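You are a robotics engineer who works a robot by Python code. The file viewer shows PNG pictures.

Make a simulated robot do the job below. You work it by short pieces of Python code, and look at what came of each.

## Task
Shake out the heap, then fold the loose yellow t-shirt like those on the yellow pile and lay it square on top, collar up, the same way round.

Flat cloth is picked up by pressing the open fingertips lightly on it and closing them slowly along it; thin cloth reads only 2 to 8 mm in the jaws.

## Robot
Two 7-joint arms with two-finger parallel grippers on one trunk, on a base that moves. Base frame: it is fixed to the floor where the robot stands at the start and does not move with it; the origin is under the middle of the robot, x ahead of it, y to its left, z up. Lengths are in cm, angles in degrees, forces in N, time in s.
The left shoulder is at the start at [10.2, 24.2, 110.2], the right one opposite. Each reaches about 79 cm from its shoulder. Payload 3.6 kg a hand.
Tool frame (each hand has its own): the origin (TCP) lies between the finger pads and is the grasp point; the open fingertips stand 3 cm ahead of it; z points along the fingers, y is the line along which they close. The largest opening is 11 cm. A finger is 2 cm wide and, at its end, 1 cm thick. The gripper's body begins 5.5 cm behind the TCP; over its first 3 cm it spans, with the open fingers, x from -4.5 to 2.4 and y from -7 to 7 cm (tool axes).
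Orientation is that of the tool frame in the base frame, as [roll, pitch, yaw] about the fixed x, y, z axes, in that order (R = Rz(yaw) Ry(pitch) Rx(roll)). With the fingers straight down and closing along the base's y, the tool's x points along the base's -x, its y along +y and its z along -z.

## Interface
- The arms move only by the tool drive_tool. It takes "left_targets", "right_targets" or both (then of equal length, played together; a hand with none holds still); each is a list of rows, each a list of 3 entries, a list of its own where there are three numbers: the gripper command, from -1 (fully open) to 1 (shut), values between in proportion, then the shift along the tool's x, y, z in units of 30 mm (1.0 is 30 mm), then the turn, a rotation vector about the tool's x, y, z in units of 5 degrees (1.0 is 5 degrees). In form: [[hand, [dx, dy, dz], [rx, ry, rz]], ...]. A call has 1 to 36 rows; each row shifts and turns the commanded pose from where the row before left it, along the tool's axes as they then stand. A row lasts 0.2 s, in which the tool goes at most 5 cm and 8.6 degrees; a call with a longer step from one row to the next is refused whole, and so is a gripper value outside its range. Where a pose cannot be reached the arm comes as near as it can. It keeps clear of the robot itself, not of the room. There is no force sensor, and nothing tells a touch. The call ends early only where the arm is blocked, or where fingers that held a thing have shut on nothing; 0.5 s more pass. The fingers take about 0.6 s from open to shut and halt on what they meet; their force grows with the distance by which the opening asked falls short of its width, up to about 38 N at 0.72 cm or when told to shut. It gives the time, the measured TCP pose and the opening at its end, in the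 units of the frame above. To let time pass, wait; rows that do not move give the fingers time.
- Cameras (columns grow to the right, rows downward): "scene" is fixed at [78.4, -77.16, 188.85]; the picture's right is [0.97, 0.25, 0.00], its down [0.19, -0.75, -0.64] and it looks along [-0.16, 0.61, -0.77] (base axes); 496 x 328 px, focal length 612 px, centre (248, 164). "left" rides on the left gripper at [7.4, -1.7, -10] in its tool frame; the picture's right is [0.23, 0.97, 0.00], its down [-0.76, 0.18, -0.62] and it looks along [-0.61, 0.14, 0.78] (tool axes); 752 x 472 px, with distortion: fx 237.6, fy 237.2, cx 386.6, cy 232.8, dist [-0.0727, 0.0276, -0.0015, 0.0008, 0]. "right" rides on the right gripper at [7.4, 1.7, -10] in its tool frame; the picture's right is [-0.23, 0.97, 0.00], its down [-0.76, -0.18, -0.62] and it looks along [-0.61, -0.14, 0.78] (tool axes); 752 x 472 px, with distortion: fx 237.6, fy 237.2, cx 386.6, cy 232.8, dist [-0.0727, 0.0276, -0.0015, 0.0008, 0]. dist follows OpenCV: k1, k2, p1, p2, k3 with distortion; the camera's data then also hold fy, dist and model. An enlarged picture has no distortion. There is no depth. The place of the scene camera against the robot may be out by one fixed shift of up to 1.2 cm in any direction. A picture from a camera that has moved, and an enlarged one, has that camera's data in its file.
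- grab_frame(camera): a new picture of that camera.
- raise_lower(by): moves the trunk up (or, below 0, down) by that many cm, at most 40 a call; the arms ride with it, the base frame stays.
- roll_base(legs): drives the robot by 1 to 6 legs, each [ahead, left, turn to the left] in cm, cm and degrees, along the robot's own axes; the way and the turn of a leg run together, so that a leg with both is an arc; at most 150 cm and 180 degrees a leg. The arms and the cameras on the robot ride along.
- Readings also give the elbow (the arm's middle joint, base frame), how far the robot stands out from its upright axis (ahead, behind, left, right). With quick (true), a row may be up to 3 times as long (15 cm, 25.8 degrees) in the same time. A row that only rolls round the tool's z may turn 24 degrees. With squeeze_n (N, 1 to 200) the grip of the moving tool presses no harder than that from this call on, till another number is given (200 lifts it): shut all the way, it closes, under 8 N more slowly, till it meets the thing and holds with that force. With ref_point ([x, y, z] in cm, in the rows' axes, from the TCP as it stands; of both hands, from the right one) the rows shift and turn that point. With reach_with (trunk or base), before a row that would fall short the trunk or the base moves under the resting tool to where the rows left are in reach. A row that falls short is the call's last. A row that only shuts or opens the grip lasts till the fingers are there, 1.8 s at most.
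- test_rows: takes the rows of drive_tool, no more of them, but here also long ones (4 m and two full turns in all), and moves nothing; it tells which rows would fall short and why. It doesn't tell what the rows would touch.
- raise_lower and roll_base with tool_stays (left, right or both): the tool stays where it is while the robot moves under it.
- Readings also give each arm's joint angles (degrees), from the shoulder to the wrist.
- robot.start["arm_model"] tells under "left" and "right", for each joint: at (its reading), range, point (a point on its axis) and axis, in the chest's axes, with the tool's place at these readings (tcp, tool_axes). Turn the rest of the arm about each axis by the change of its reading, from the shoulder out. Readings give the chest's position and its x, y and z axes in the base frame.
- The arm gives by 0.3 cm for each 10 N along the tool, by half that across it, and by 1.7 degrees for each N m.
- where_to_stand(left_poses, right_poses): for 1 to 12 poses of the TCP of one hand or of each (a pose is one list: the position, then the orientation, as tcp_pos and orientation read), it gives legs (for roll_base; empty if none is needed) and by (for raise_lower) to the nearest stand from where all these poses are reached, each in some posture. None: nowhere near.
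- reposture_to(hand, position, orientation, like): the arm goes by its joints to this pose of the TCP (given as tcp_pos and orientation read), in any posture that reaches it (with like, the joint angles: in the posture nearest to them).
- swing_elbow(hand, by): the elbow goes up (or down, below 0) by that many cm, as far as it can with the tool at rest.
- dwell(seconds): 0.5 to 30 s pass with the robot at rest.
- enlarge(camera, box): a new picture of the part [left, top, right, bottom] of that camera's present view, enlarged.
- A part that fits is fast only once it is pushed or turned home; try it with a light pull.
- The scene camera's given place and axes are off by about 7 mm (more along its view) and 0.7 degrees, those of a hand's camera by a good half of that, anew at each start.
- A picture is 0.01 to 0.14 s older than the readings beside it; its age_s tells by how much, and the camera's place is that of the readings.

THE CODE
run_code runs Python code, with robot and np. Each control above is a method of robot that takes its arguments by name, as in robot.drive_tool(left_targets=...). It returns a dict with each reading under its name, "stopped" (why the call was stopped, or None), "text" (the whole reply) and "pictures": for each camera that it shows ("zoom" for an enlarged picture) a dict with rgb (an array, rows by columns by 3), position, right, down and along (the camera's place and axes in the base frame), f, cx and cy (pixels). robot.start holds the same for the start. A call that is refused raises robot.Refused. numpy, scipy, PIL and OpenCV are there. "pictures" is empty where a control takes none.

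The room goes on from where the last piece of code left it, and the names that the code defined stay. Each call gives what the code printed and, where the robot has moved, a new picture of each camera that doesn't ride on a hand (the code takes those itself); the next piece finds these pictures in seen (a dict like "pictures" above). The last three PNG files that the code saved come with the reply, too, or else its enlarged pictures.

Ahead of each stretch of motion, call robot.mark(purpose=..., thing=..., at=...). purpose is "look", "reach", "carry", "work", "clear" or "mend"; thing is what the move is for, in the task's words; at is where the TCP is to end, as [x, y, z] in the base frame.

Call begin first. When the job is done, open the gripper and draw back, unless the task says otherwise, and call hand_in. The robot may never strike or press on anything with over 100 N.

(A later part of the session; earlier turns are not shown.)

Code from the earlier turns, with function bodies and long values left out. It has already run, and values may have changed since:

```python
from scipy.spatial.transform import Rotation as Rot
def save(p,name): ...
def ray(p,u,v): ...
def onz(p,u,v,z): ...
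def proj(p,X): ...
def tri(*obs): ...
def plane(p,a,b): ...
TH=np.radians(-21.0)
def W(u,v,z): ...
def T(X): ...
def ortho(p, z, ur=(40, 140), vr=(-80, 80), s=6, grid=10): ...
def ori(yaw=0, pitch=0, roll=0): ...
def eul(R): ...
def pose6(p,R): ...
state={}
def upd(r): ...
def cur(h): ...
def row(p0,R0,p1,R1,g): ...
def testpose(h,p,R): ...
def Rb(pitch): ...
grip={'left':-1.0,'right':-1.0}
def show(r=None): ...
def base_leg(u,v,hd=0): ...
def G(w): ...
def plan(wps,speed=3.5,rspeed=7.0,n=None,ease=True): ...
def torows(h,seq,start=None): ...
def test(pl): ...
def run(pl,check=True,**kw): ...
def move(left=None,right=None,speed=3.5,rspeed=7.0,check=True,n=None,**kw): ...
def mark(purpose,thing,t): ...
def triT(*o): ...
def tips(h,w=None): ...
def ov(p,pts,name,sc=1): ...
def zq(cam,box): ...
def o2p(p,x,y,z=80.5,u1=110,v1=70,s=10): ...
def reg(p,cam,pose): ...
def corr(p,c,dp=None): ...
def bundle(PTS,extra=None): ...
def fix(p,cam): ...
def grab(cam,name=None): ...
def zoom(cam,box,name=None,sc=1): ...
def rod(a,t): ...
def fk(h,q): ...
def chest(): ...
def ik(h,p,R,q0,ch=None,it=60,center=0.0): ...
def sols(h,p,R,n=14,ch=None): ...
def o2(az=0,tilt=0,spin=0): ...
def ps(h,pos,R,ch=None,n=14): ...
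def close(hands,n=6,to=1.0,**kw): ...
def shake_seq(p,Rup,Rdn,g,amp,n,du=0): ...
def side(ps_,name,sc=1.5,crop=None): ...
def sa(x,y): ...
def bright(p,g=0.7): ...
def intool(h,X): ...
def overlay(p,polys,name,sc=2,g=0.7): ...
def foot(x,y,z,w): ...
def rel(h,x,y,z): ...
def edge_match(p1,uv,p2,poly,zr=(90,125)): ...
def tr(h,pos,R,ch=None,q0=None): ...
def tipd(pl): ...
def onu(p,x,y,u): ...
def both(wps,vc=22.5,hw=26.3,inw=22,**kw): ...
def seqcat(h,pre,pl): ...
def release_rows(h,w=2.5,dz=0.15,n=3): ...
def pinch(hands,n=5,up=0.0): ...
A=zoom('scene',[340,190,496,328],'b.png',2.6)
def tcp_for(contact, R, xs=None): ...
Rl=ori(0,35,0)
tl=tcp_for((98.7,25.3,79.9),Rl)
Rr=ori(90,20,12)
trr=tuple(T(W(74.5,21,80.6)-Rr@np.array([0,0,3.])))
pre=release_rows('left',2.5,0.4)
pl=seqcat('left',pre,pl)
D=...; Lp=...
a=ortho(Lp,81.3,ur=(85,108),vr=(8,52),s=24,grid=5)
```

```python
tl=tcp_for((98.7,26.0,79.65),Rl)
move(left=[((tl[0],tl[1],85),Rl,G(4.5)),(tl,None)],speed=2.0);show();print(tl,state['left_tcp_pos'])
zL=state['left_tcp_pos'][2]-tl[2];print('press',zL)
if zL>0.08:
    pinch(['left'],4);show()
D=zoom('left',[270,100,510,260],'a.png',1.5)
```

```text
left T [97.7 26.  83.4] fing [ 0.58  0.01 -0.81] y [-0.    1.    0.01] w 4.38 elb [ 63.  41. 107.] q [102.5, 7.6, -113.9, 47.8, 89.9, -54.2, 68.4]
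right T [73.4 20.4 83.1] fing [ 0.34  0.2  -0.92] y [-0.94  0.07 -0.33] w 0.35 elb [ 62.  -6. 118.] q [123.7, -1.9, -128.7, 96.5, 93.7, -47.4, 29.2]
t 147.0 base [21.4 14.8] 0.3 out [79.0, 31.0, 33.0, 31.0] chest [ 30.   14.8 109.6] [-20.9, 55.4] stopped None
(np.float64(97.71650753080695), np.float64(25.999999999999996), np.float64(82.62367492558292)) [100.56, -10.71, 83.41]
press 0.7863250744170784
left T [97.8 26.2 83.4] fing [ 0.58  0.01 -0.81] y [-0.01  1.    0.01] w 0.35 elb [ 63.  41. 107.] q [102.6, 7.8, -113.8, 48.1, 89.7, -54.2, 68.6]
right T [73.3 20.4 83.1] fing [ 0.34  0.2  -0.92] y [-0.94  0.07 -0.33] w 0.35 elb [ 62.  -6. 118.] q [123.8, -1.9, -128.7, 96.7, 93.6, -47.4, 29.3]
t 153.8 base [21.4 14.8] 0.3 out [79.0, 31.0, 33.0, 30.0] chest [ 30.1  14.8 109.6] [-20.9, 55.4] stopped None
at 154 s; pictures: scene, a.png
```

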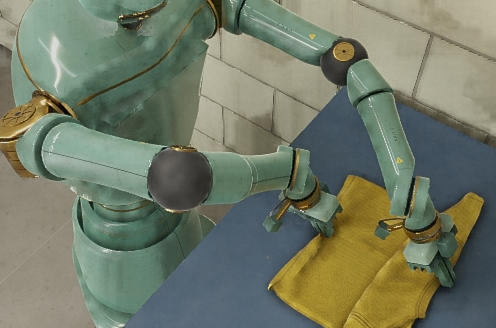

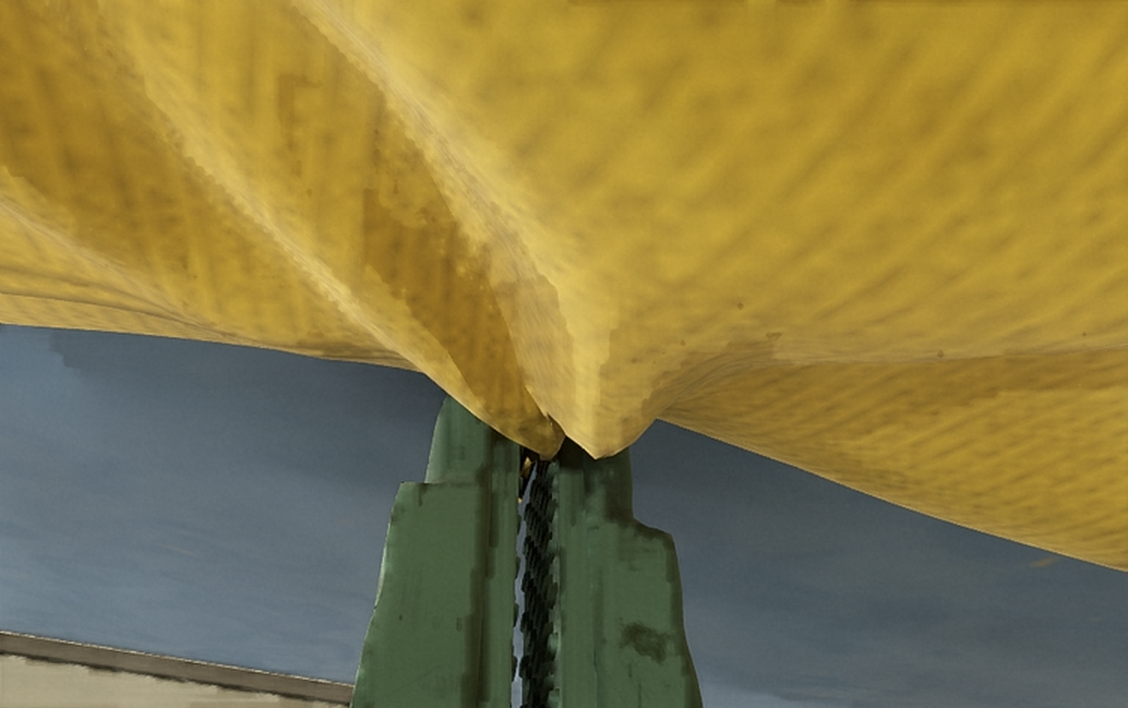

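```python
press={'left':0.79,'right':0.0}
_torows=torows
def torows(h,seq,start=None):
    if start is None:
        p,R=cur(h);start=(p-np.array([0,0,press[h]]),R)
    return _torows(h,seq,start)
_run=run
def run(pl,check=True,**kw):
    r=_run(pl,check,**kw)
    if r is not None:
        for h in pl:
            d=state[h+'_tcp_pos'][2]-pl[h][-1][0][2];press[h]=float(d) if d>0.15 else 0.0
    return r
mark('work','lay the loose yellow t-shirt flat',(61,21,84))
pl=plan({'left':[((98.3,26.1,84.8),ori(0,38,0)),((101.2,26.3,84.8),ori(0,46,0))],
         'right':[((72,20.6,84.2),ori(90,18,10)),((62,21,84.2),ori(90,0,5))]},speed=1.8)
if run(pl):
    show();print(press)
    A=zoom('scene',[190,130,496,328],'a.png',2.6)
```

```text
left T [101.2  26.1  84.9] fing [ 0.71 -0.01 -0.7 ] y [ 0.  1. -0.] w 0.33 elb [ 63.  40. 106.] q [101.3, 5.7, -114.3, 42.6, 79.0, -45.0, 70.3]
right T [62.1 21.1 84.2] fing [-0.    0.08 -1.  ] y [-1. -0.  0.] w 0.35 elb [ 62.  -5. 119.] q [124.9, -3.4, -121.0, 103.3, 121.6, -59.2, 22.0]
t 156.1 base [21.4 14.8] 0.3 out [82.0, 31.0, 32.0, 30.0] chest [ 30.2  14.8 109.6] [-20.9, 55.4] stopped None
{'left': 0.0, 'right': 0.0}
at 156 s; pictures: scene, a.png
```

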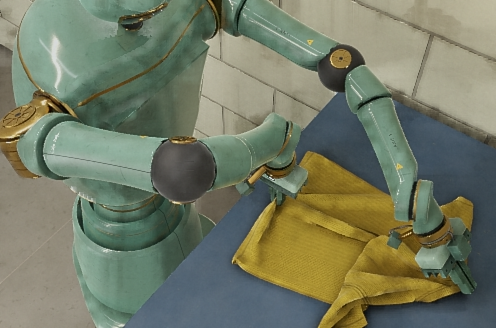

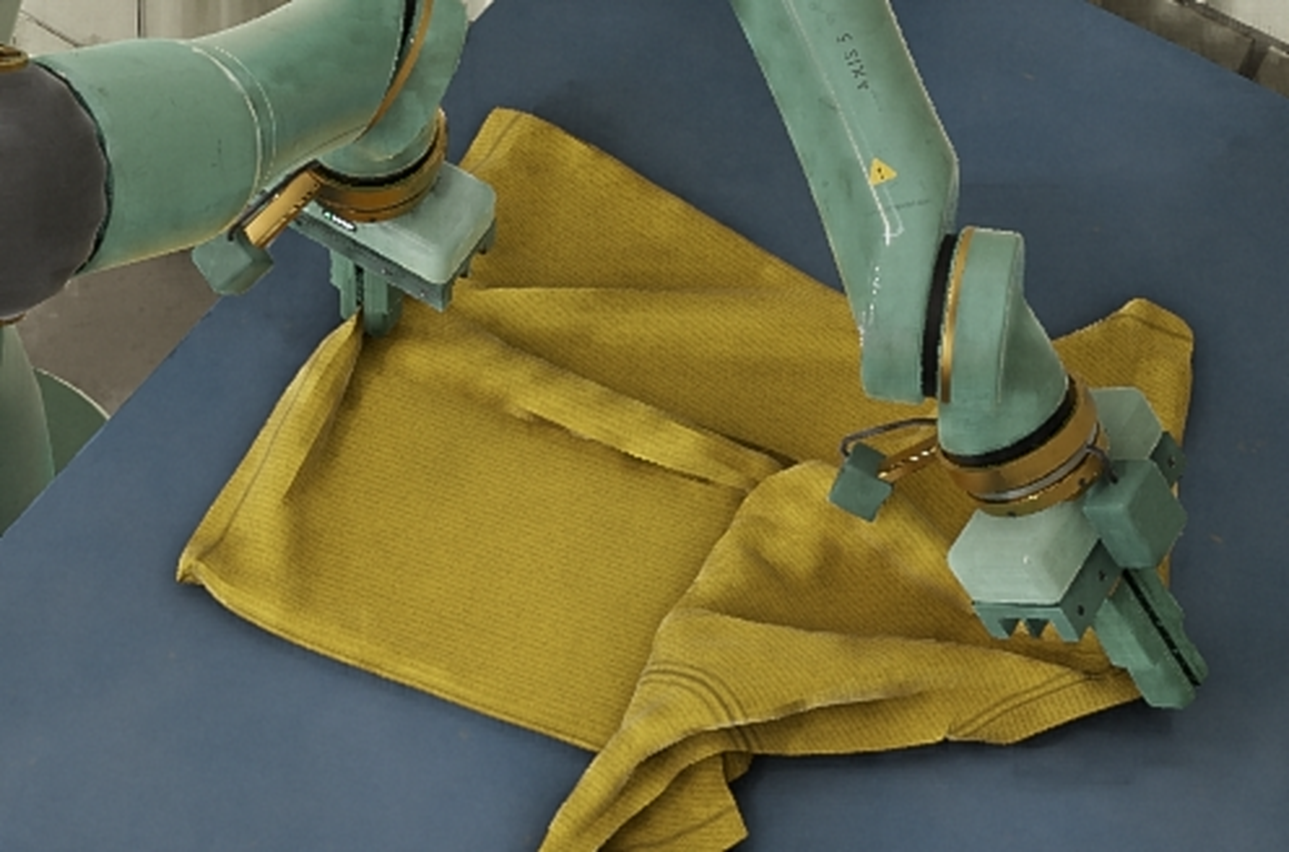

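```python
Lp=grab('left','l.png');Rp=grab('right','r.png');B=zoom('scene',[310,210,460,328],'a.png',2.6)
```

```text
at 156 s; pictures: l.png, r.png, a.png
```

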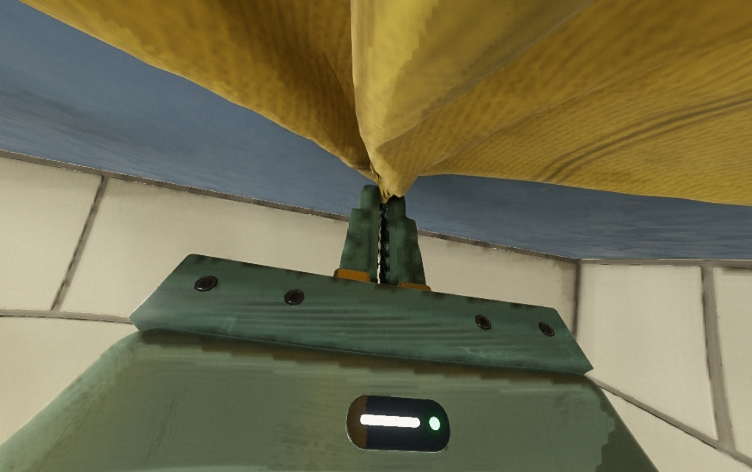

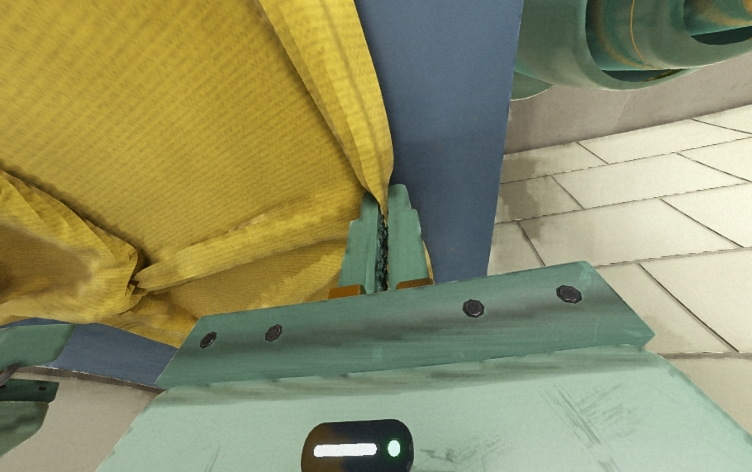

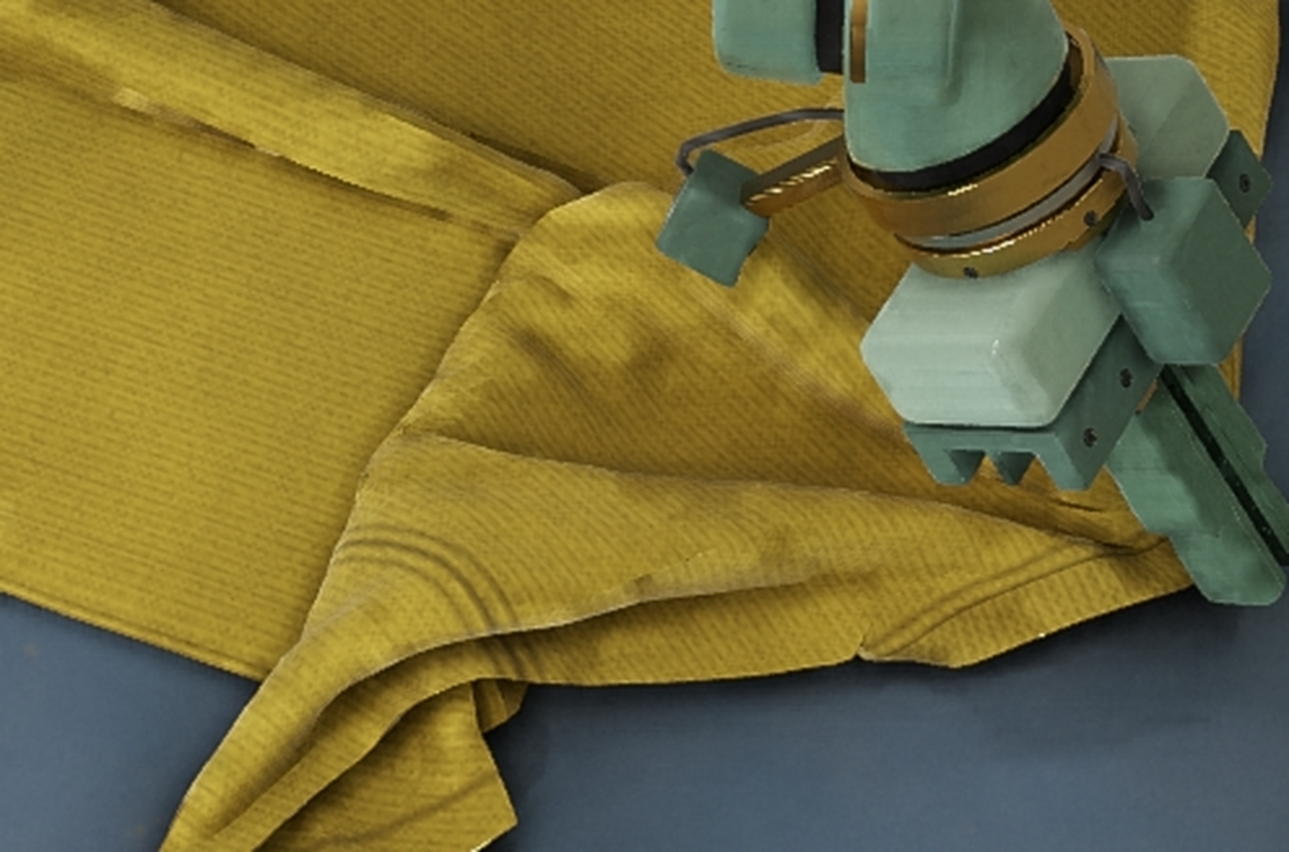

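```python
ortho(A,81,ur=(52,110),vr=(-5,55),s=16,grid=5).save('a.png')
```

```text
at 156 s; pictures: a.png
```

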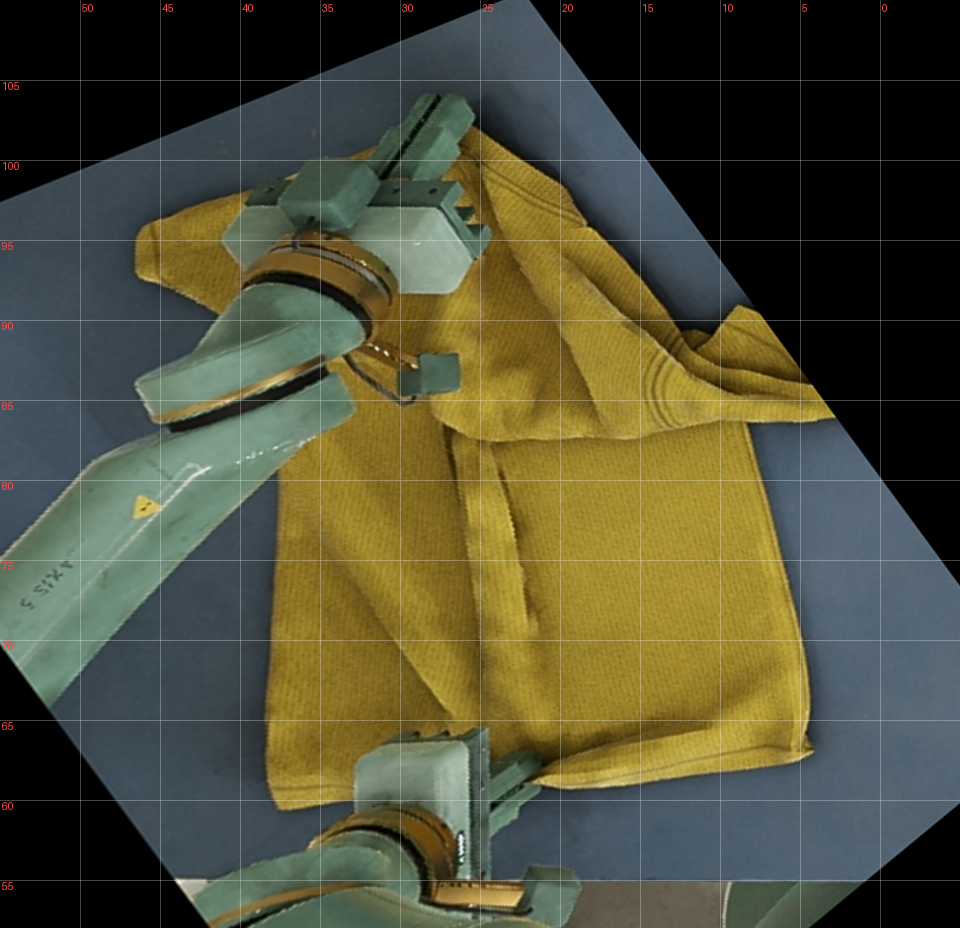

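```python
mark('mend','right shoulder of the loose yellow t-shirt',(91,14,83))
pre=release_rows('right',3.5,0.3);grip['right']=G(3.5)
pL,RL=cur('left');tipL=pL+RL@np.array([0,0,2.5]);RL2=o2(-25,44);tl=tuple(T(tipL-RL2@np.array([0,0,2.5])))
pl=plan({'right':[((62.5,20,90),ori(90,3,5),G(4)),((76,12,95),ori(80,8,10),G(4.5)),((90,11,92),ori(70,5,15),G(4.5))],
         'left':[(None,None),(tl,RL2),(None,None)]},speed=3.5,rspeed=7)
grip['right']=1.0
pl=seqcat('right',pre,pl)
if run(pl):
    show()
    Rp=grab('right','r.png');A=zoom('scene',[190,130,496,328],'a.png',2.6)
    ortho(Rp,81,ur=(72,108),vr=(-8,35),s=24,grid=5).save('b.png')
```

```text
left T [101.4  26.8  84.8] fing [ 0.63 -0.3  -0.72] y [0.43 0.9  0.  ] w 0.33 elb [ 63.  43. 104.] q [96.0, 11.6, -98.0, 38.2, 100.7, -39.3, 13.0]
right T [89.9 10.8 91.9] fing [ 0.09  0.26 -0.96] y [-0.94  0.35  0.01] w 4.35 elb [ 63.  -9. 112.] q [111.4, 4.3, -107.7, 42.3, 141.9, -84.6, -10.6]
t 160.0 base [21.4 14.8] 0.2 out [83.0, 31.0, 34.0, 31.0] chest [ 30.3  14.8 109.6] [-20.9, 55.4] stopped None
at 160 s; pictures: scene, r.png, a.png, b.png
```

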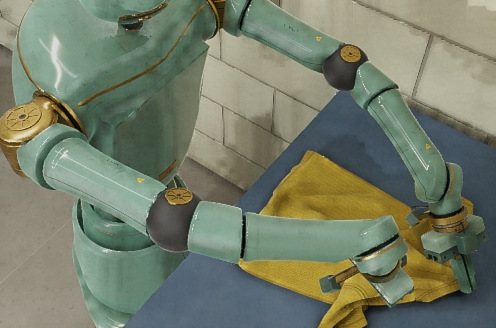

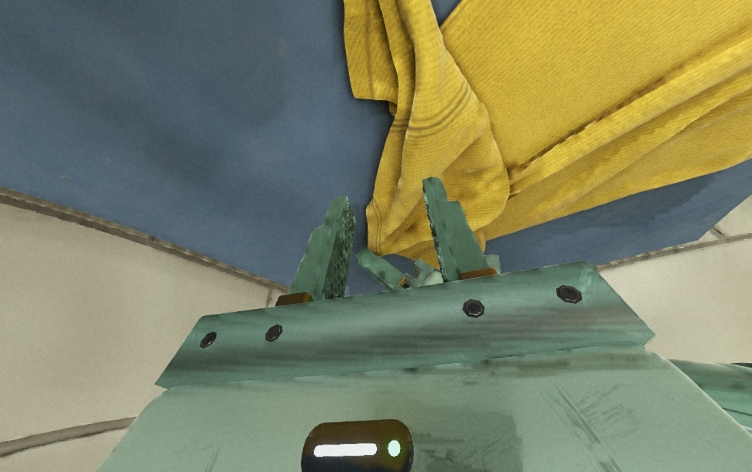

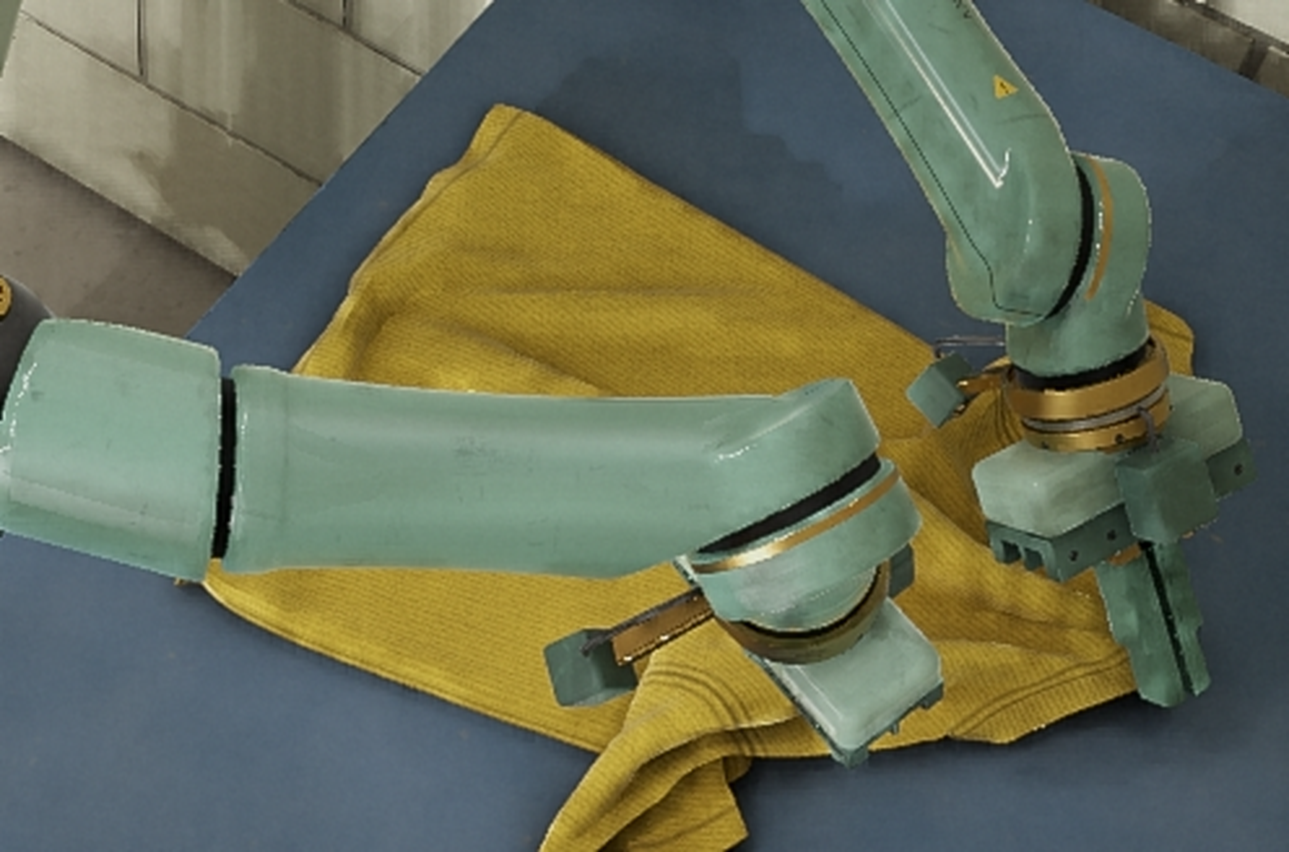

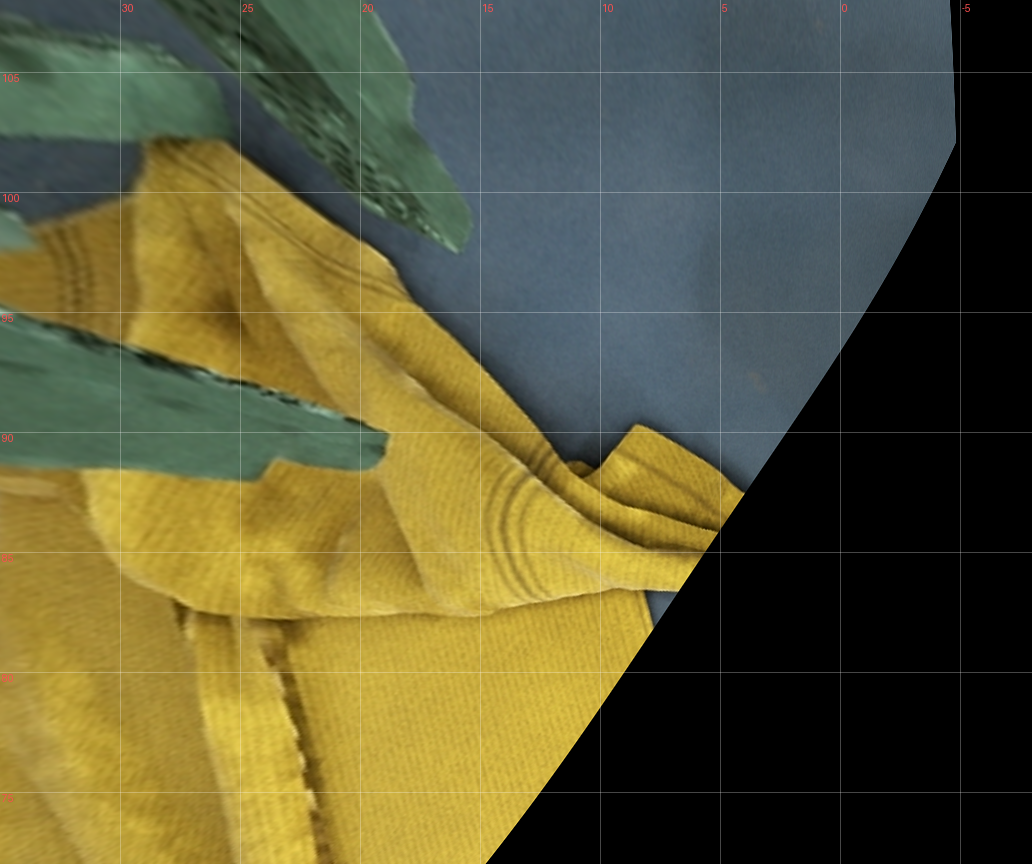

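```python
def touch(targets,w,above=2.2,speed=2.2,want=0.25):
    """targets: hand-> (contact xyz, R). Goes down, returns press"""
    tc={h:tcp_for(c,R) for h,(c,R) in targets.items()}
    run(plan({h:[((tc[h][0],tc[h][1],tc[h][2]+above),targets[h][1],G(w)),(tc[h],None)] for h in targets},speed=speed))
    d={h:state[h+'_tcp_pos'][2]-tc[h][2] for h in targets};print('press',d)
    return tc,d
Rr=o2(43,25)
tc,d=touch({'right':((91.9,15.9,79.85),Rr)},4.2);show()
C=zoom('right',[280,100,500,260],'a.png',1.5)
```

```text
press {'right': np.float64(0.19072020332342277)}
left T [101.4  26.8  84.8] fing [ 0.63 -0.3  -0.72] y [0.43 0.9  0.  ] w 0.33 elb [ 63.  42. 104.] q [95.8, 11.4, -97.8, 37.7, 100.9, -39.3, 12.4]
right T [91.7 15.6 83.1] fing [ 0.31  0.29 -0.9 ] y [-0.68  0.73 -0.  ] w 4.35 elb [ 63.  -7. 108.] q [104.4, 0.0, -115.6, 45.3, 123.9, -55.1, 13.8]
t 164.9 base [21.4 14.8] 0.2 out [83.0, 31.0, 34.0, 30.0] chest [ 30.2  14.9 109.6] [-20.9, 55.4] stopped None
at 165 s; pictures: scene, a.png
```

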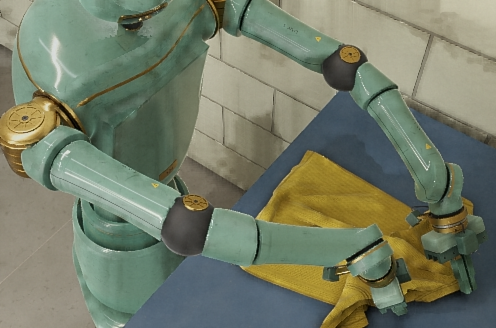

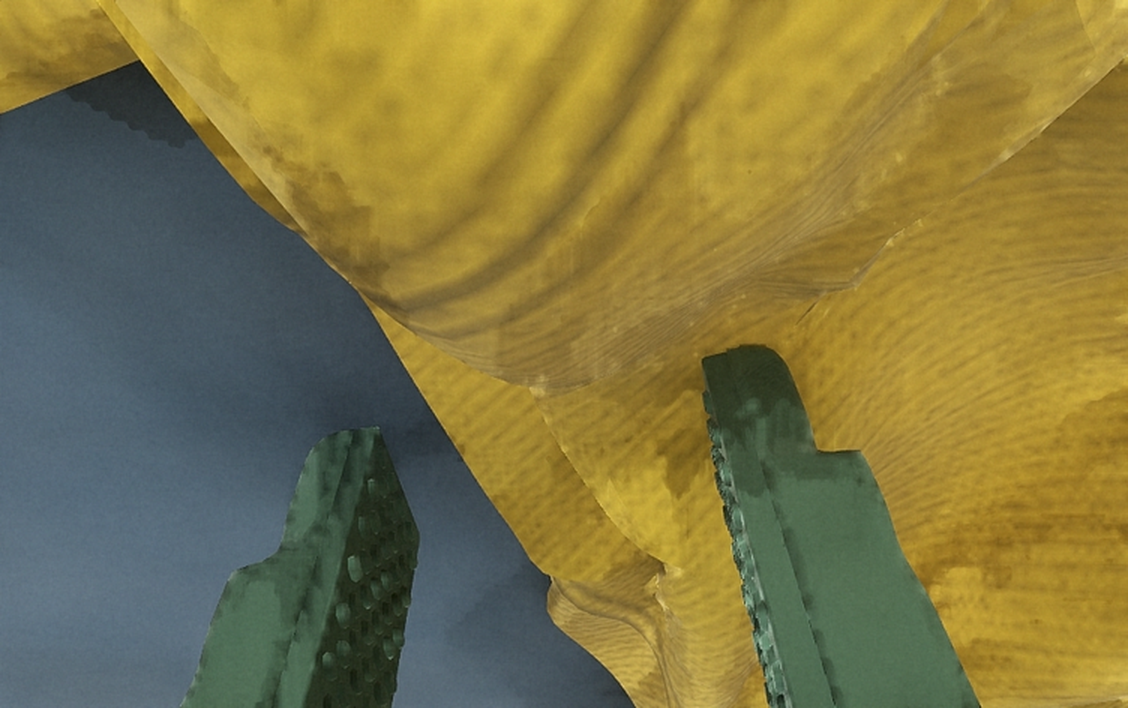

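```python
pinch(['right'],4);print(state['right_grip_width'])
def tipto(c,R): return tuple(T(W(*c)-R@np.array([0,0,2.5])))
R1_=o2(30,32);R2_=o2(15,45)
pl=plan({'right':[(tipto((93,14.5,85.5),Rr),Rr),(tipto((97.5,11.7,86.5),R1_),R1_),(tipto((101.3,10.2,83.5),R2_),R2_)]},speed=1.8)
mark('mend','right shoulder of the loose yellow t-shirt',tipto((101.3,10.2,83.5),R2_))
if run(pl):
    show()
    A=zoom('scene',[190,130,496,328],'a.png',2.6);Rp=grab('right','r.png')
```

```text
0.4
left T [101.4  26.4  84.9] fing [ 0.63 -0.3  -0.71] y [ 0.43  0.9  -0.01] w 0.4 elb [ 63.  42. 104.] q [95.8, 11.1, -97.6, 37.7, 101.0, -39.0, 12.6]
right T [99.5 10.1 85.2] fing [ 0.67  0.19 -0.71] y [-0.28  0.96  0.  ] w 0.42 elb [ 63.  -8. 109.] q [106.4, 1.8, -126.2, 45.4, 95.0, -32.7, 52.7]
t 172.1 base [21.4 14.8] 0.2 out [83.0, 31.0, 34.0, 31.0] chest [ 30.2  14.9 109.6] [-20.9, 55.4] stopped None
at 172 s; pictures: scene, a.png, r.png
```

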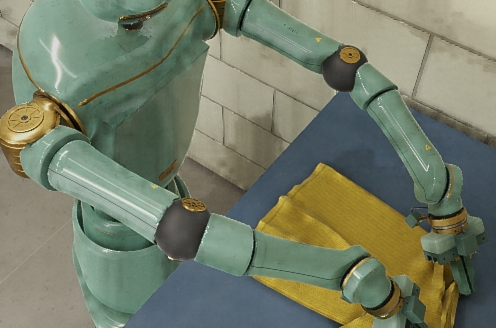

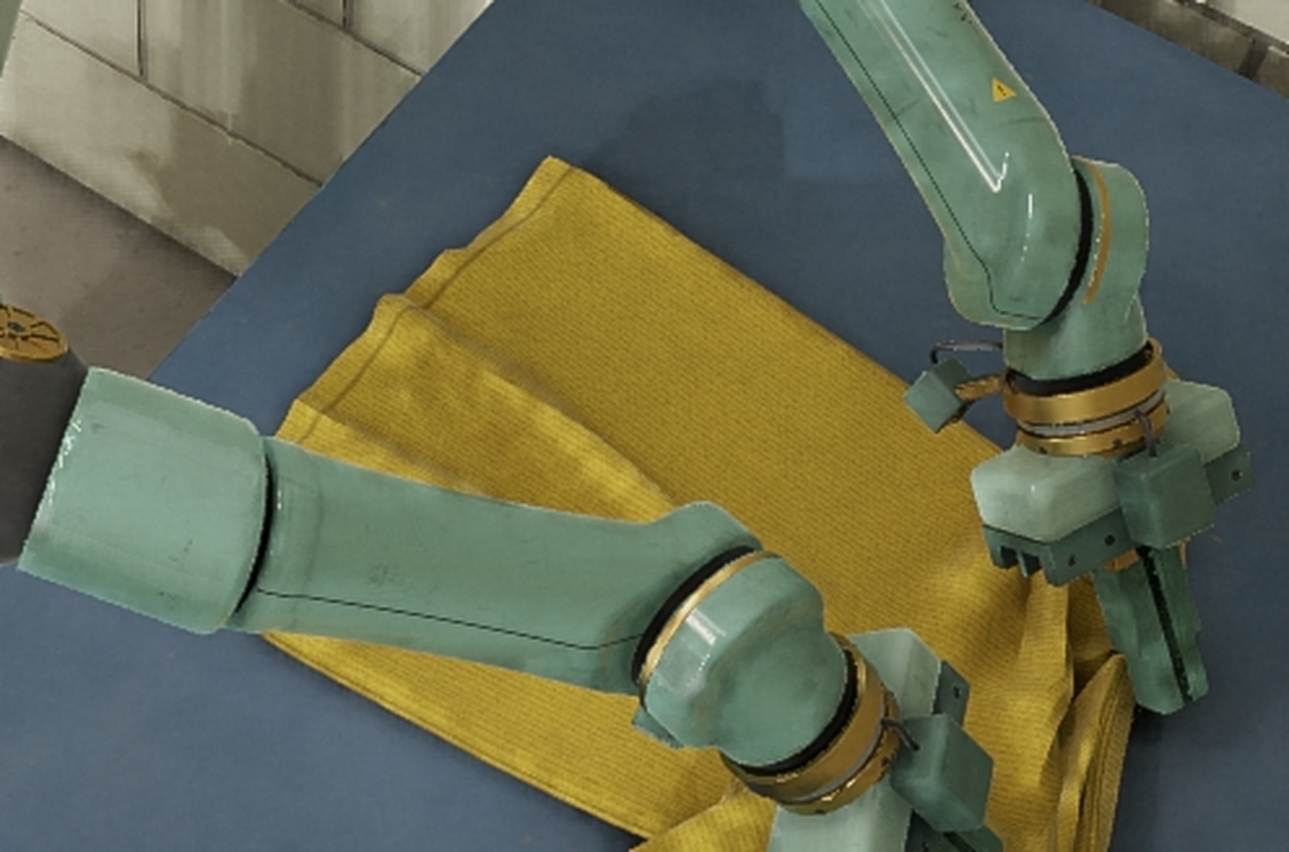

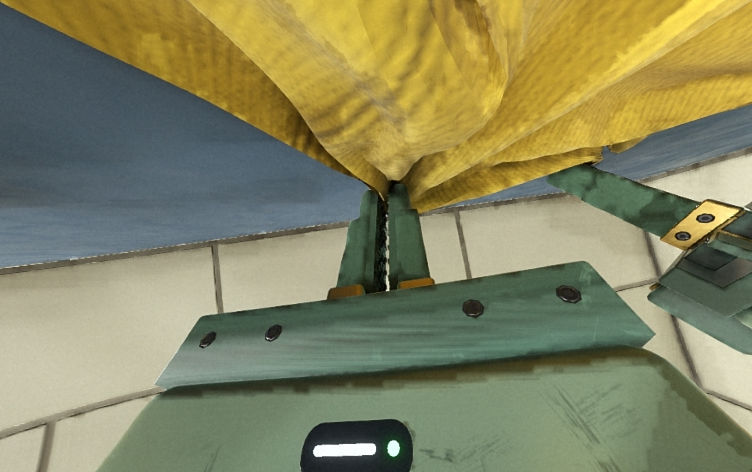

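```python
pL,RL=cur('left');pR,RR=cur('right')
r=upd(robot.drive_tool(left_targets=[[1.0,[float(x) for x in RL.T@(W(-0.2,-0.5,-0.3))/3],[0,0,0]]]*2,right_targets=[[1.0,[float(x) for x in RR.T@(W(0,0.5,-0.5))/3],[0,0,0]]]*2));show()
A=zoom('scene',[230,140,496,328],'a.png',2.6);Lp=grab('left','l.png');ortho(A,81,ur=(52,110),vr=(-5,55),s=14,grid=5).save('b.png')
```

```text
left T [101.   25.7  84.2] fing [ 0.63 -0.3  -0.72] y [ 0.43  0.9  -0.  ] w 0.35 elb [ 63.  42. 104.] q [95.6, 10.7, -98.9, 38.9, 99.0, -38.1, 15.3]
right T [99.6 10.9 84.3] fing [ 0.68  0.19 -0.71] y [-0.27  0.96 -0.  ] w 0.4 elb [ 63.  -7. 107.] q [103.0, 0.6, -121.4, 42.0, 91.5, -35.0, 52.3]
t 173.2 base [21.4 14.8] 0.2 out [82.0, 31.0, 34.0, 31.0] chest [ 30.2  14.9 109.6] [-20.9, 55.4] stopped None
at 173 s; pictures: scene, a.png, l.png, b.png
```

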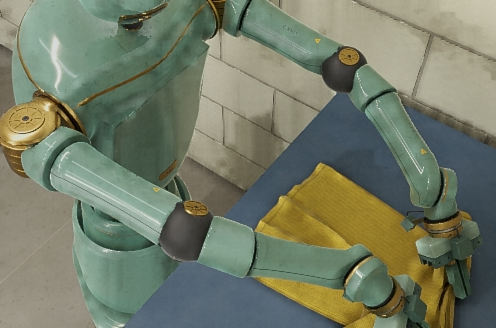

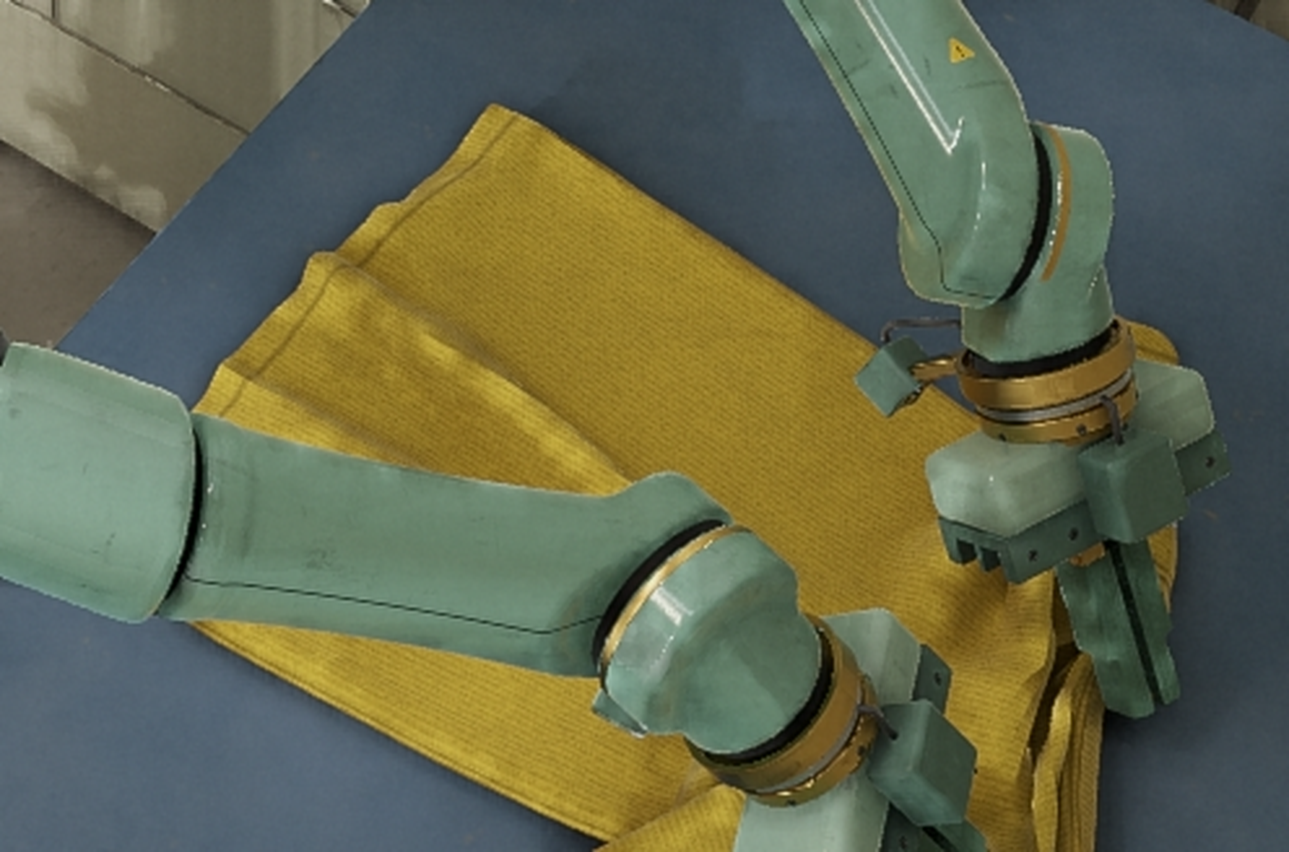

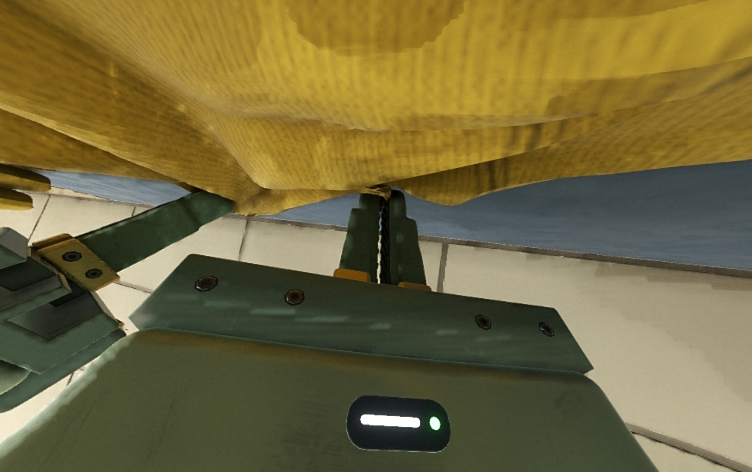

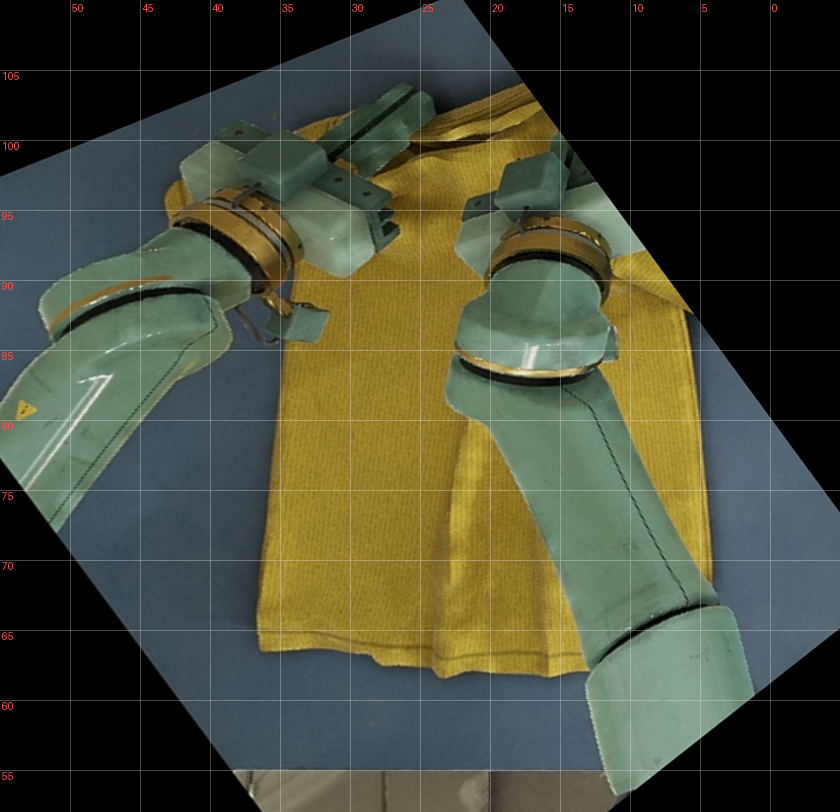

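```python
def release_both(w=3.5,dz=0.3,hands=('left','right')):
    return {h:release_rows(h,w,dz) for h in hands}
def plan_after(pre,wps,**kw):
    """plan starting from the end of pre"""
    saved={k:state[k] for k in('left_tcp_pos','right_tcp_pos','left_orientation','right_orientation')};sg=dict(grip);sp=dict(press)
    for h,s in pre.items():
        p,R,g=s[-1];state[h+'_tcp_pos']=list(p);state[h+'_orientation']=list(eul(R));grip[h]=g;press[h]=0
    pl=plan(wps,**kw)
    state.update(saved);grip.update(sg);press.update(sp)
    n=len(next(iter(pre.values())));m=len(next(iter(pl.values())));out={}
    for h in set(pre)|set(pl):
        a=pre.get(h,[(*cur(h),grip[h])]*n);out[h]=a+pl.get(h,[a[-1]]*m)
    return out
mark('mend','hem corners of the loose yellow t-shirt',(65,34.5,83))
pl=plan_after(release_both(),{'left':[((99,26.5,91),None,G(4.5)),((86,36,97),ori(-55,20,0),G(4.5))],
                              'right':[((97.5,10.5,91),None,G(4.5)),((84,9,97),ori(55,20,0),G(4.5))]},speed=3.2)
if run(pl):
    r=upd(robot.roll_base(legs=[base_leg(23,7,3)]));show()
    A=zoom('scene',[200,130,496,328],'a.png',2.6);ortho(A,80.6,ur=(52,110),vr=(-5,55),s=14,grid=5).save('b.png')
```

```text
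left T [86.5 31.3 97. ] fing [ 0.34  0.02 -0.94] y [0.74 0.61 0.28] w 4.35 elb [ 57.  49. 117.] q [124.2, 35.3, -110.3, 86.0, 115.6, -83.2, 19.2]
right T [85.9  4.1 96.9] fing [ 0.34  0.02 -0.94] y [-0.79  0.54 -0.28] w 4.38 elb [ 64. -20. 121.] q [129.2, 13.2, -117.3, 81.9, 121.1, -76.8, 32.4]
t 178.8 base [23.7  7.1] 3.0 out [68.0, 32.0, 47.0, 36.0] chest [ 31.8   7.5 109.6] [-20.9, 55.4] stopped None
at 179 s; pictures: scene, a.png, b.png
```

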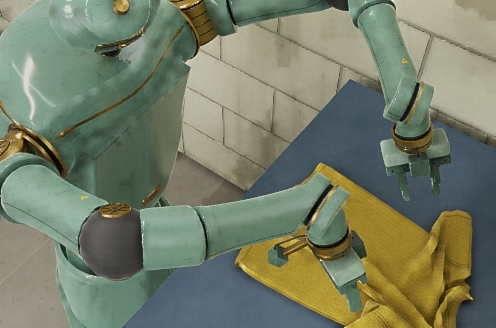

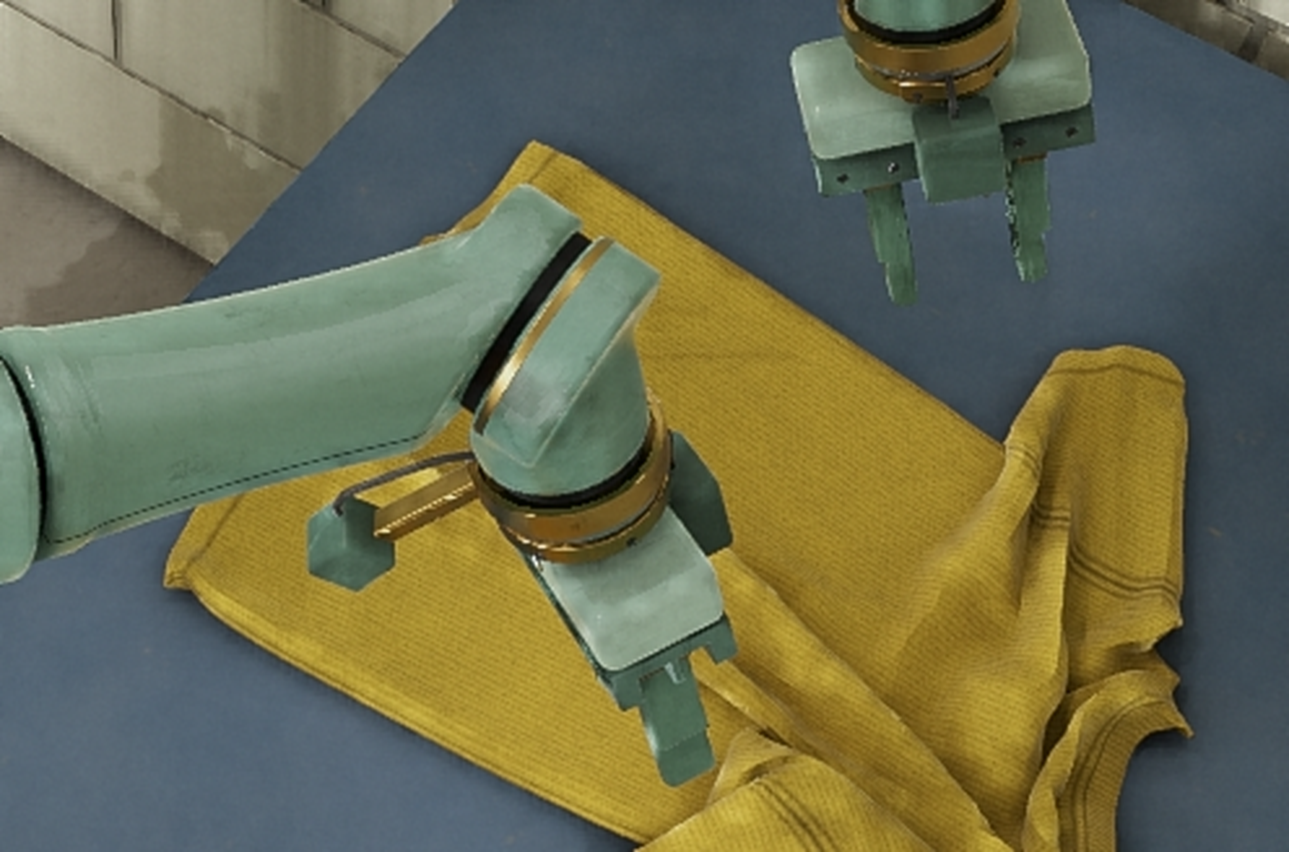

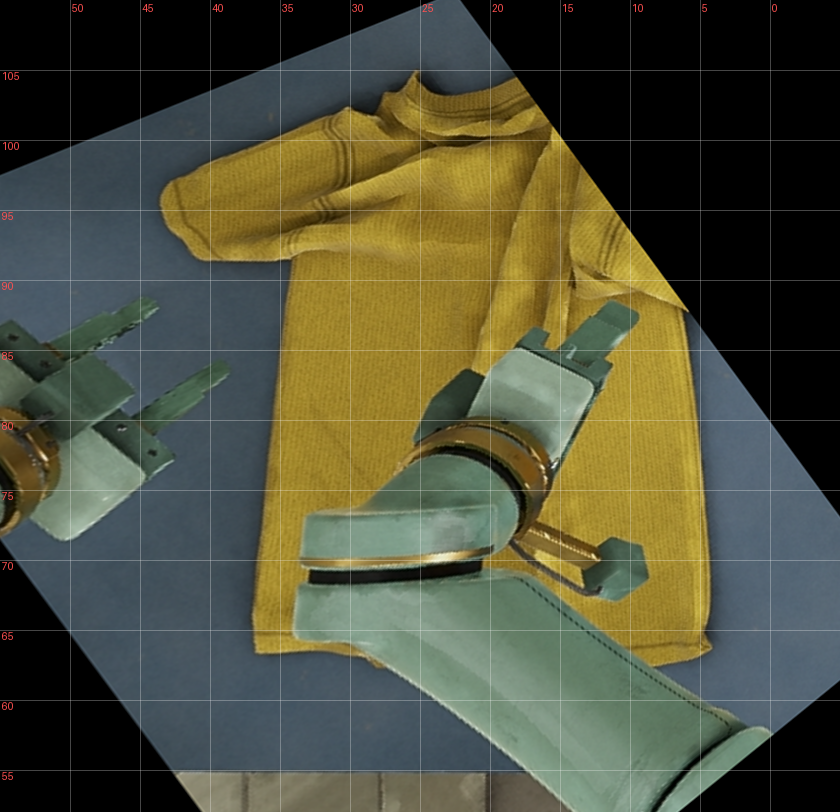

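```python
Rl=ori(-90,0,0);Rr=ori(90,0,0)
pl=plan({'left':[((70,34.5,91),ori(-85,4,0)),((64.7,34.8,85.5),Rl),((64.7,34.8,83.05),None)],
         'right':[((70,6.3,91),ori(85,4,0)),((64.3,6.6,85.5),Rr),((64.3,6.6,82.7),None)]},speed=2.8)
if run(pl):
    show();print(press,state['left_tcp_pos'],state['right_tcp_pos'])
    D=zoom('left',[280,100,500,250],'a.png',1.2);C=zoom('right',[280,100,500,250],'b.png',1.2)
```

```text
left T [64.6 34.8 83.4] fing [ 0.01  0.   -1.  ] y [1.   0.   0.01] w 4.33 elb [ 50.  58. 111.] q [115.2, 58.8, -116.5, 125.4, 109.5, -86.5, -1.3]
right T [64.2  6.6 83. ] fing [ 0.  0. -1.] y [-1. -0. -0.] w 4.38 elb [ 66. -19. 116.] q [119.1, 11.7, -118.5, 113.2, 114.4, -72.2, 29.6]
t 181.8 base [23.7  7.1] 3.0 out [48.0, 32.0, 56.0, 35.0] chest [ 31.8   7.5 109.4] [-20.9, 55.4] stopped None
{'left': 0.36999999999999034, 'right': 0.25} [72.82, 9.33, 83.42] [62.35, -16.83, 82.95]
at 182 s; pictures: scene, a.png, b.png
```

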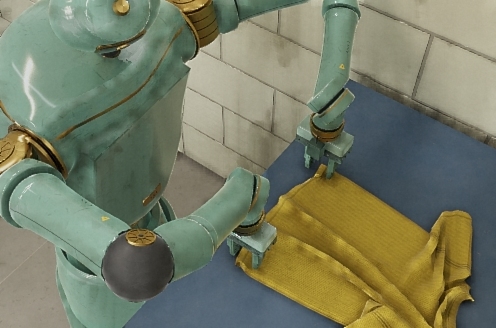

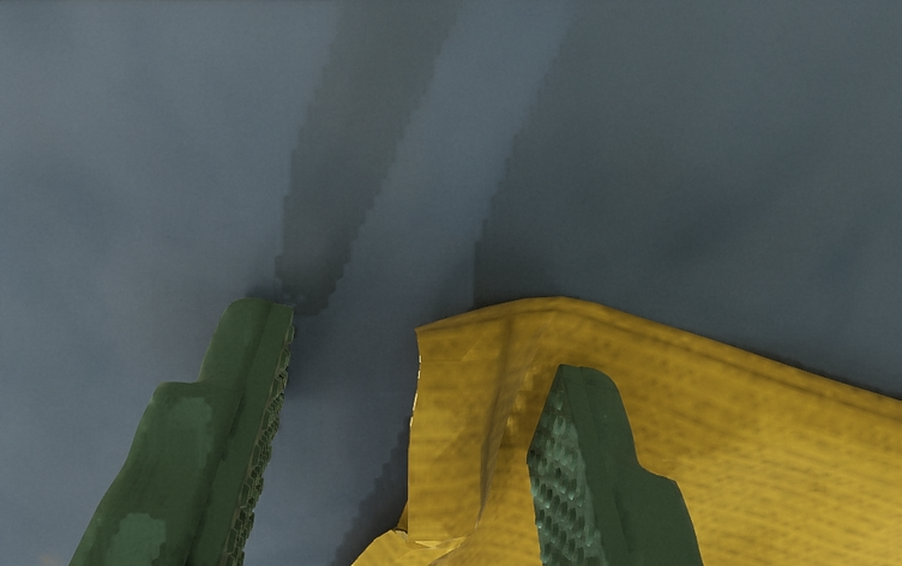

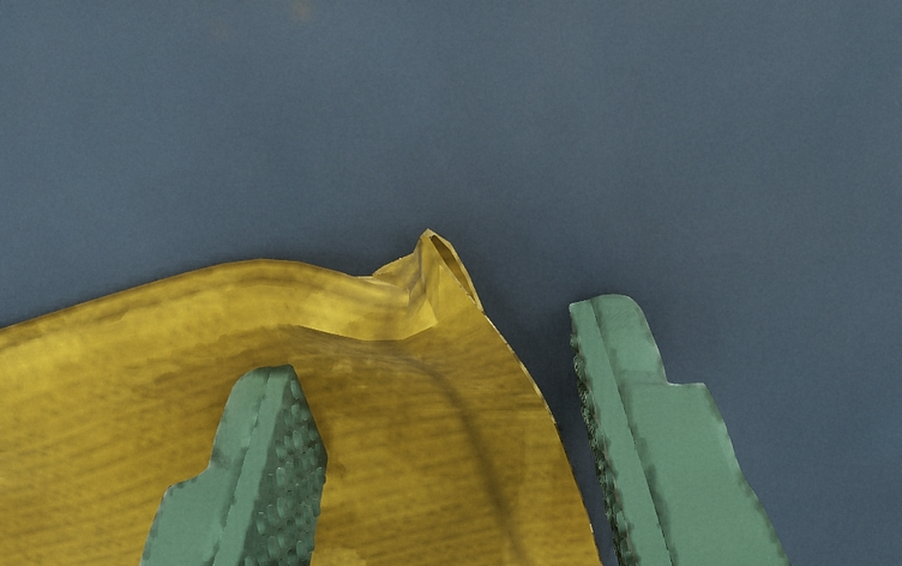

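```python
pinch(['left','right'],4);print(state['left_grip_width'],state['right_grip_width'])
D=zoom('left',[280,100,500,250],'a.png',1.2);C=zoom('right',[280,100,500,250],'b.png',1.2)
# model check of the lay poses with a raised trunk
def chest_at(z,u,v,hd):
    a=np.radians(np.interp(z,[109.6,110.6,134.5],[13.8,13.3,2.5]));f=np.interp(z,[109.6,110.6,134.5],[8.8,8.3,1.6])
    Rz_=Rot.from_euler('z',TH+np.radians(hd)).as_matrix()
    return W(u,v,0)+Rz_@np.array([f,0,z]),Rz_@Rot.from_euler('y',a).as_matrix()
ch=chest_at(124,29,7,3)
for u,z,p in[(85,140,50),(104,131,70),(90,117,45),(75,102,20)]:
    tr('left',(u,37,z),ori(-90,p,0),ch);tr('right',(u,5.5,z),ori(90,p,0),ch)
ch=chest_at(124,23,7,3)
for u,z,p in[(69,102,20),(58,84,0)]:
    tr('left',(u,37,z),ori(-90,p,0),ch);tr('right',(u,5.5,z),ori(90,p,0),ch)
```

```text
0.4 0.38
left (85, 37, 140) [123, 46, -72, 91, 110, -107, -16] err 0.0 margin 47 elb [ 54.  53. 135.]
right (85, 5.5, 140) [131, 14, -82, 81, 111, -115, 16] err 0.0 margin 37 elb [ 62. -20. 141.]
left (104, 37, 131) [102, 32, -71, 64, 64, -58, -39] err 0.0 margin 55 elb [ 61.  47. 127.]
right (104, 5.5, 131) [107, 5, -78, 55, 54, -75, -9] err 0.0 margin 28 elb [ 67. -15. 130.]
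left (90, 37, 117) [97, 51, -78, 100, 84, -83, -18] err 0.0 margin 44 elb [ 55.  55. 124.]
right (90, 5.5, 117) [105, 18, -88, 91, 85, -101, 19] err 0.0 margin 41 elb [ 67. -22. 128.]
left (75, 37, 102) [86, 63, -84, 120, 94, -93, -6] err 0.0 margin 24 elb [ 49.  59. 121.]
right (75, 5.5, 102) [97, 20, -97, 111, 99, -102, 38] err 0.0 margin 33 elb [ 67. -23. 123.]
left (69, 37, 102) [86, 63, -84, 120, 94, -93, -6] err 0.0 margin 24 elb [ 43.  59. 121.]
right (69, 5.5, 102) [97, 20, -97, 111, 99, -102, 38] err 0.0 margin 33 elb [ 61. -23. 123.]
left (58, 37, 84) [58, 61, -85, 116, 85, -87, -9] err 0.0 margin 28 elb [ 41.  58. 113.]
right (58, 5.5, 84) [67, 19, -96, 106, 88, -100, 34] err 0.0 margin 38 elb [ 57. -23. 108.]
at 189 s; pictures: scene, a.png, b.png
```

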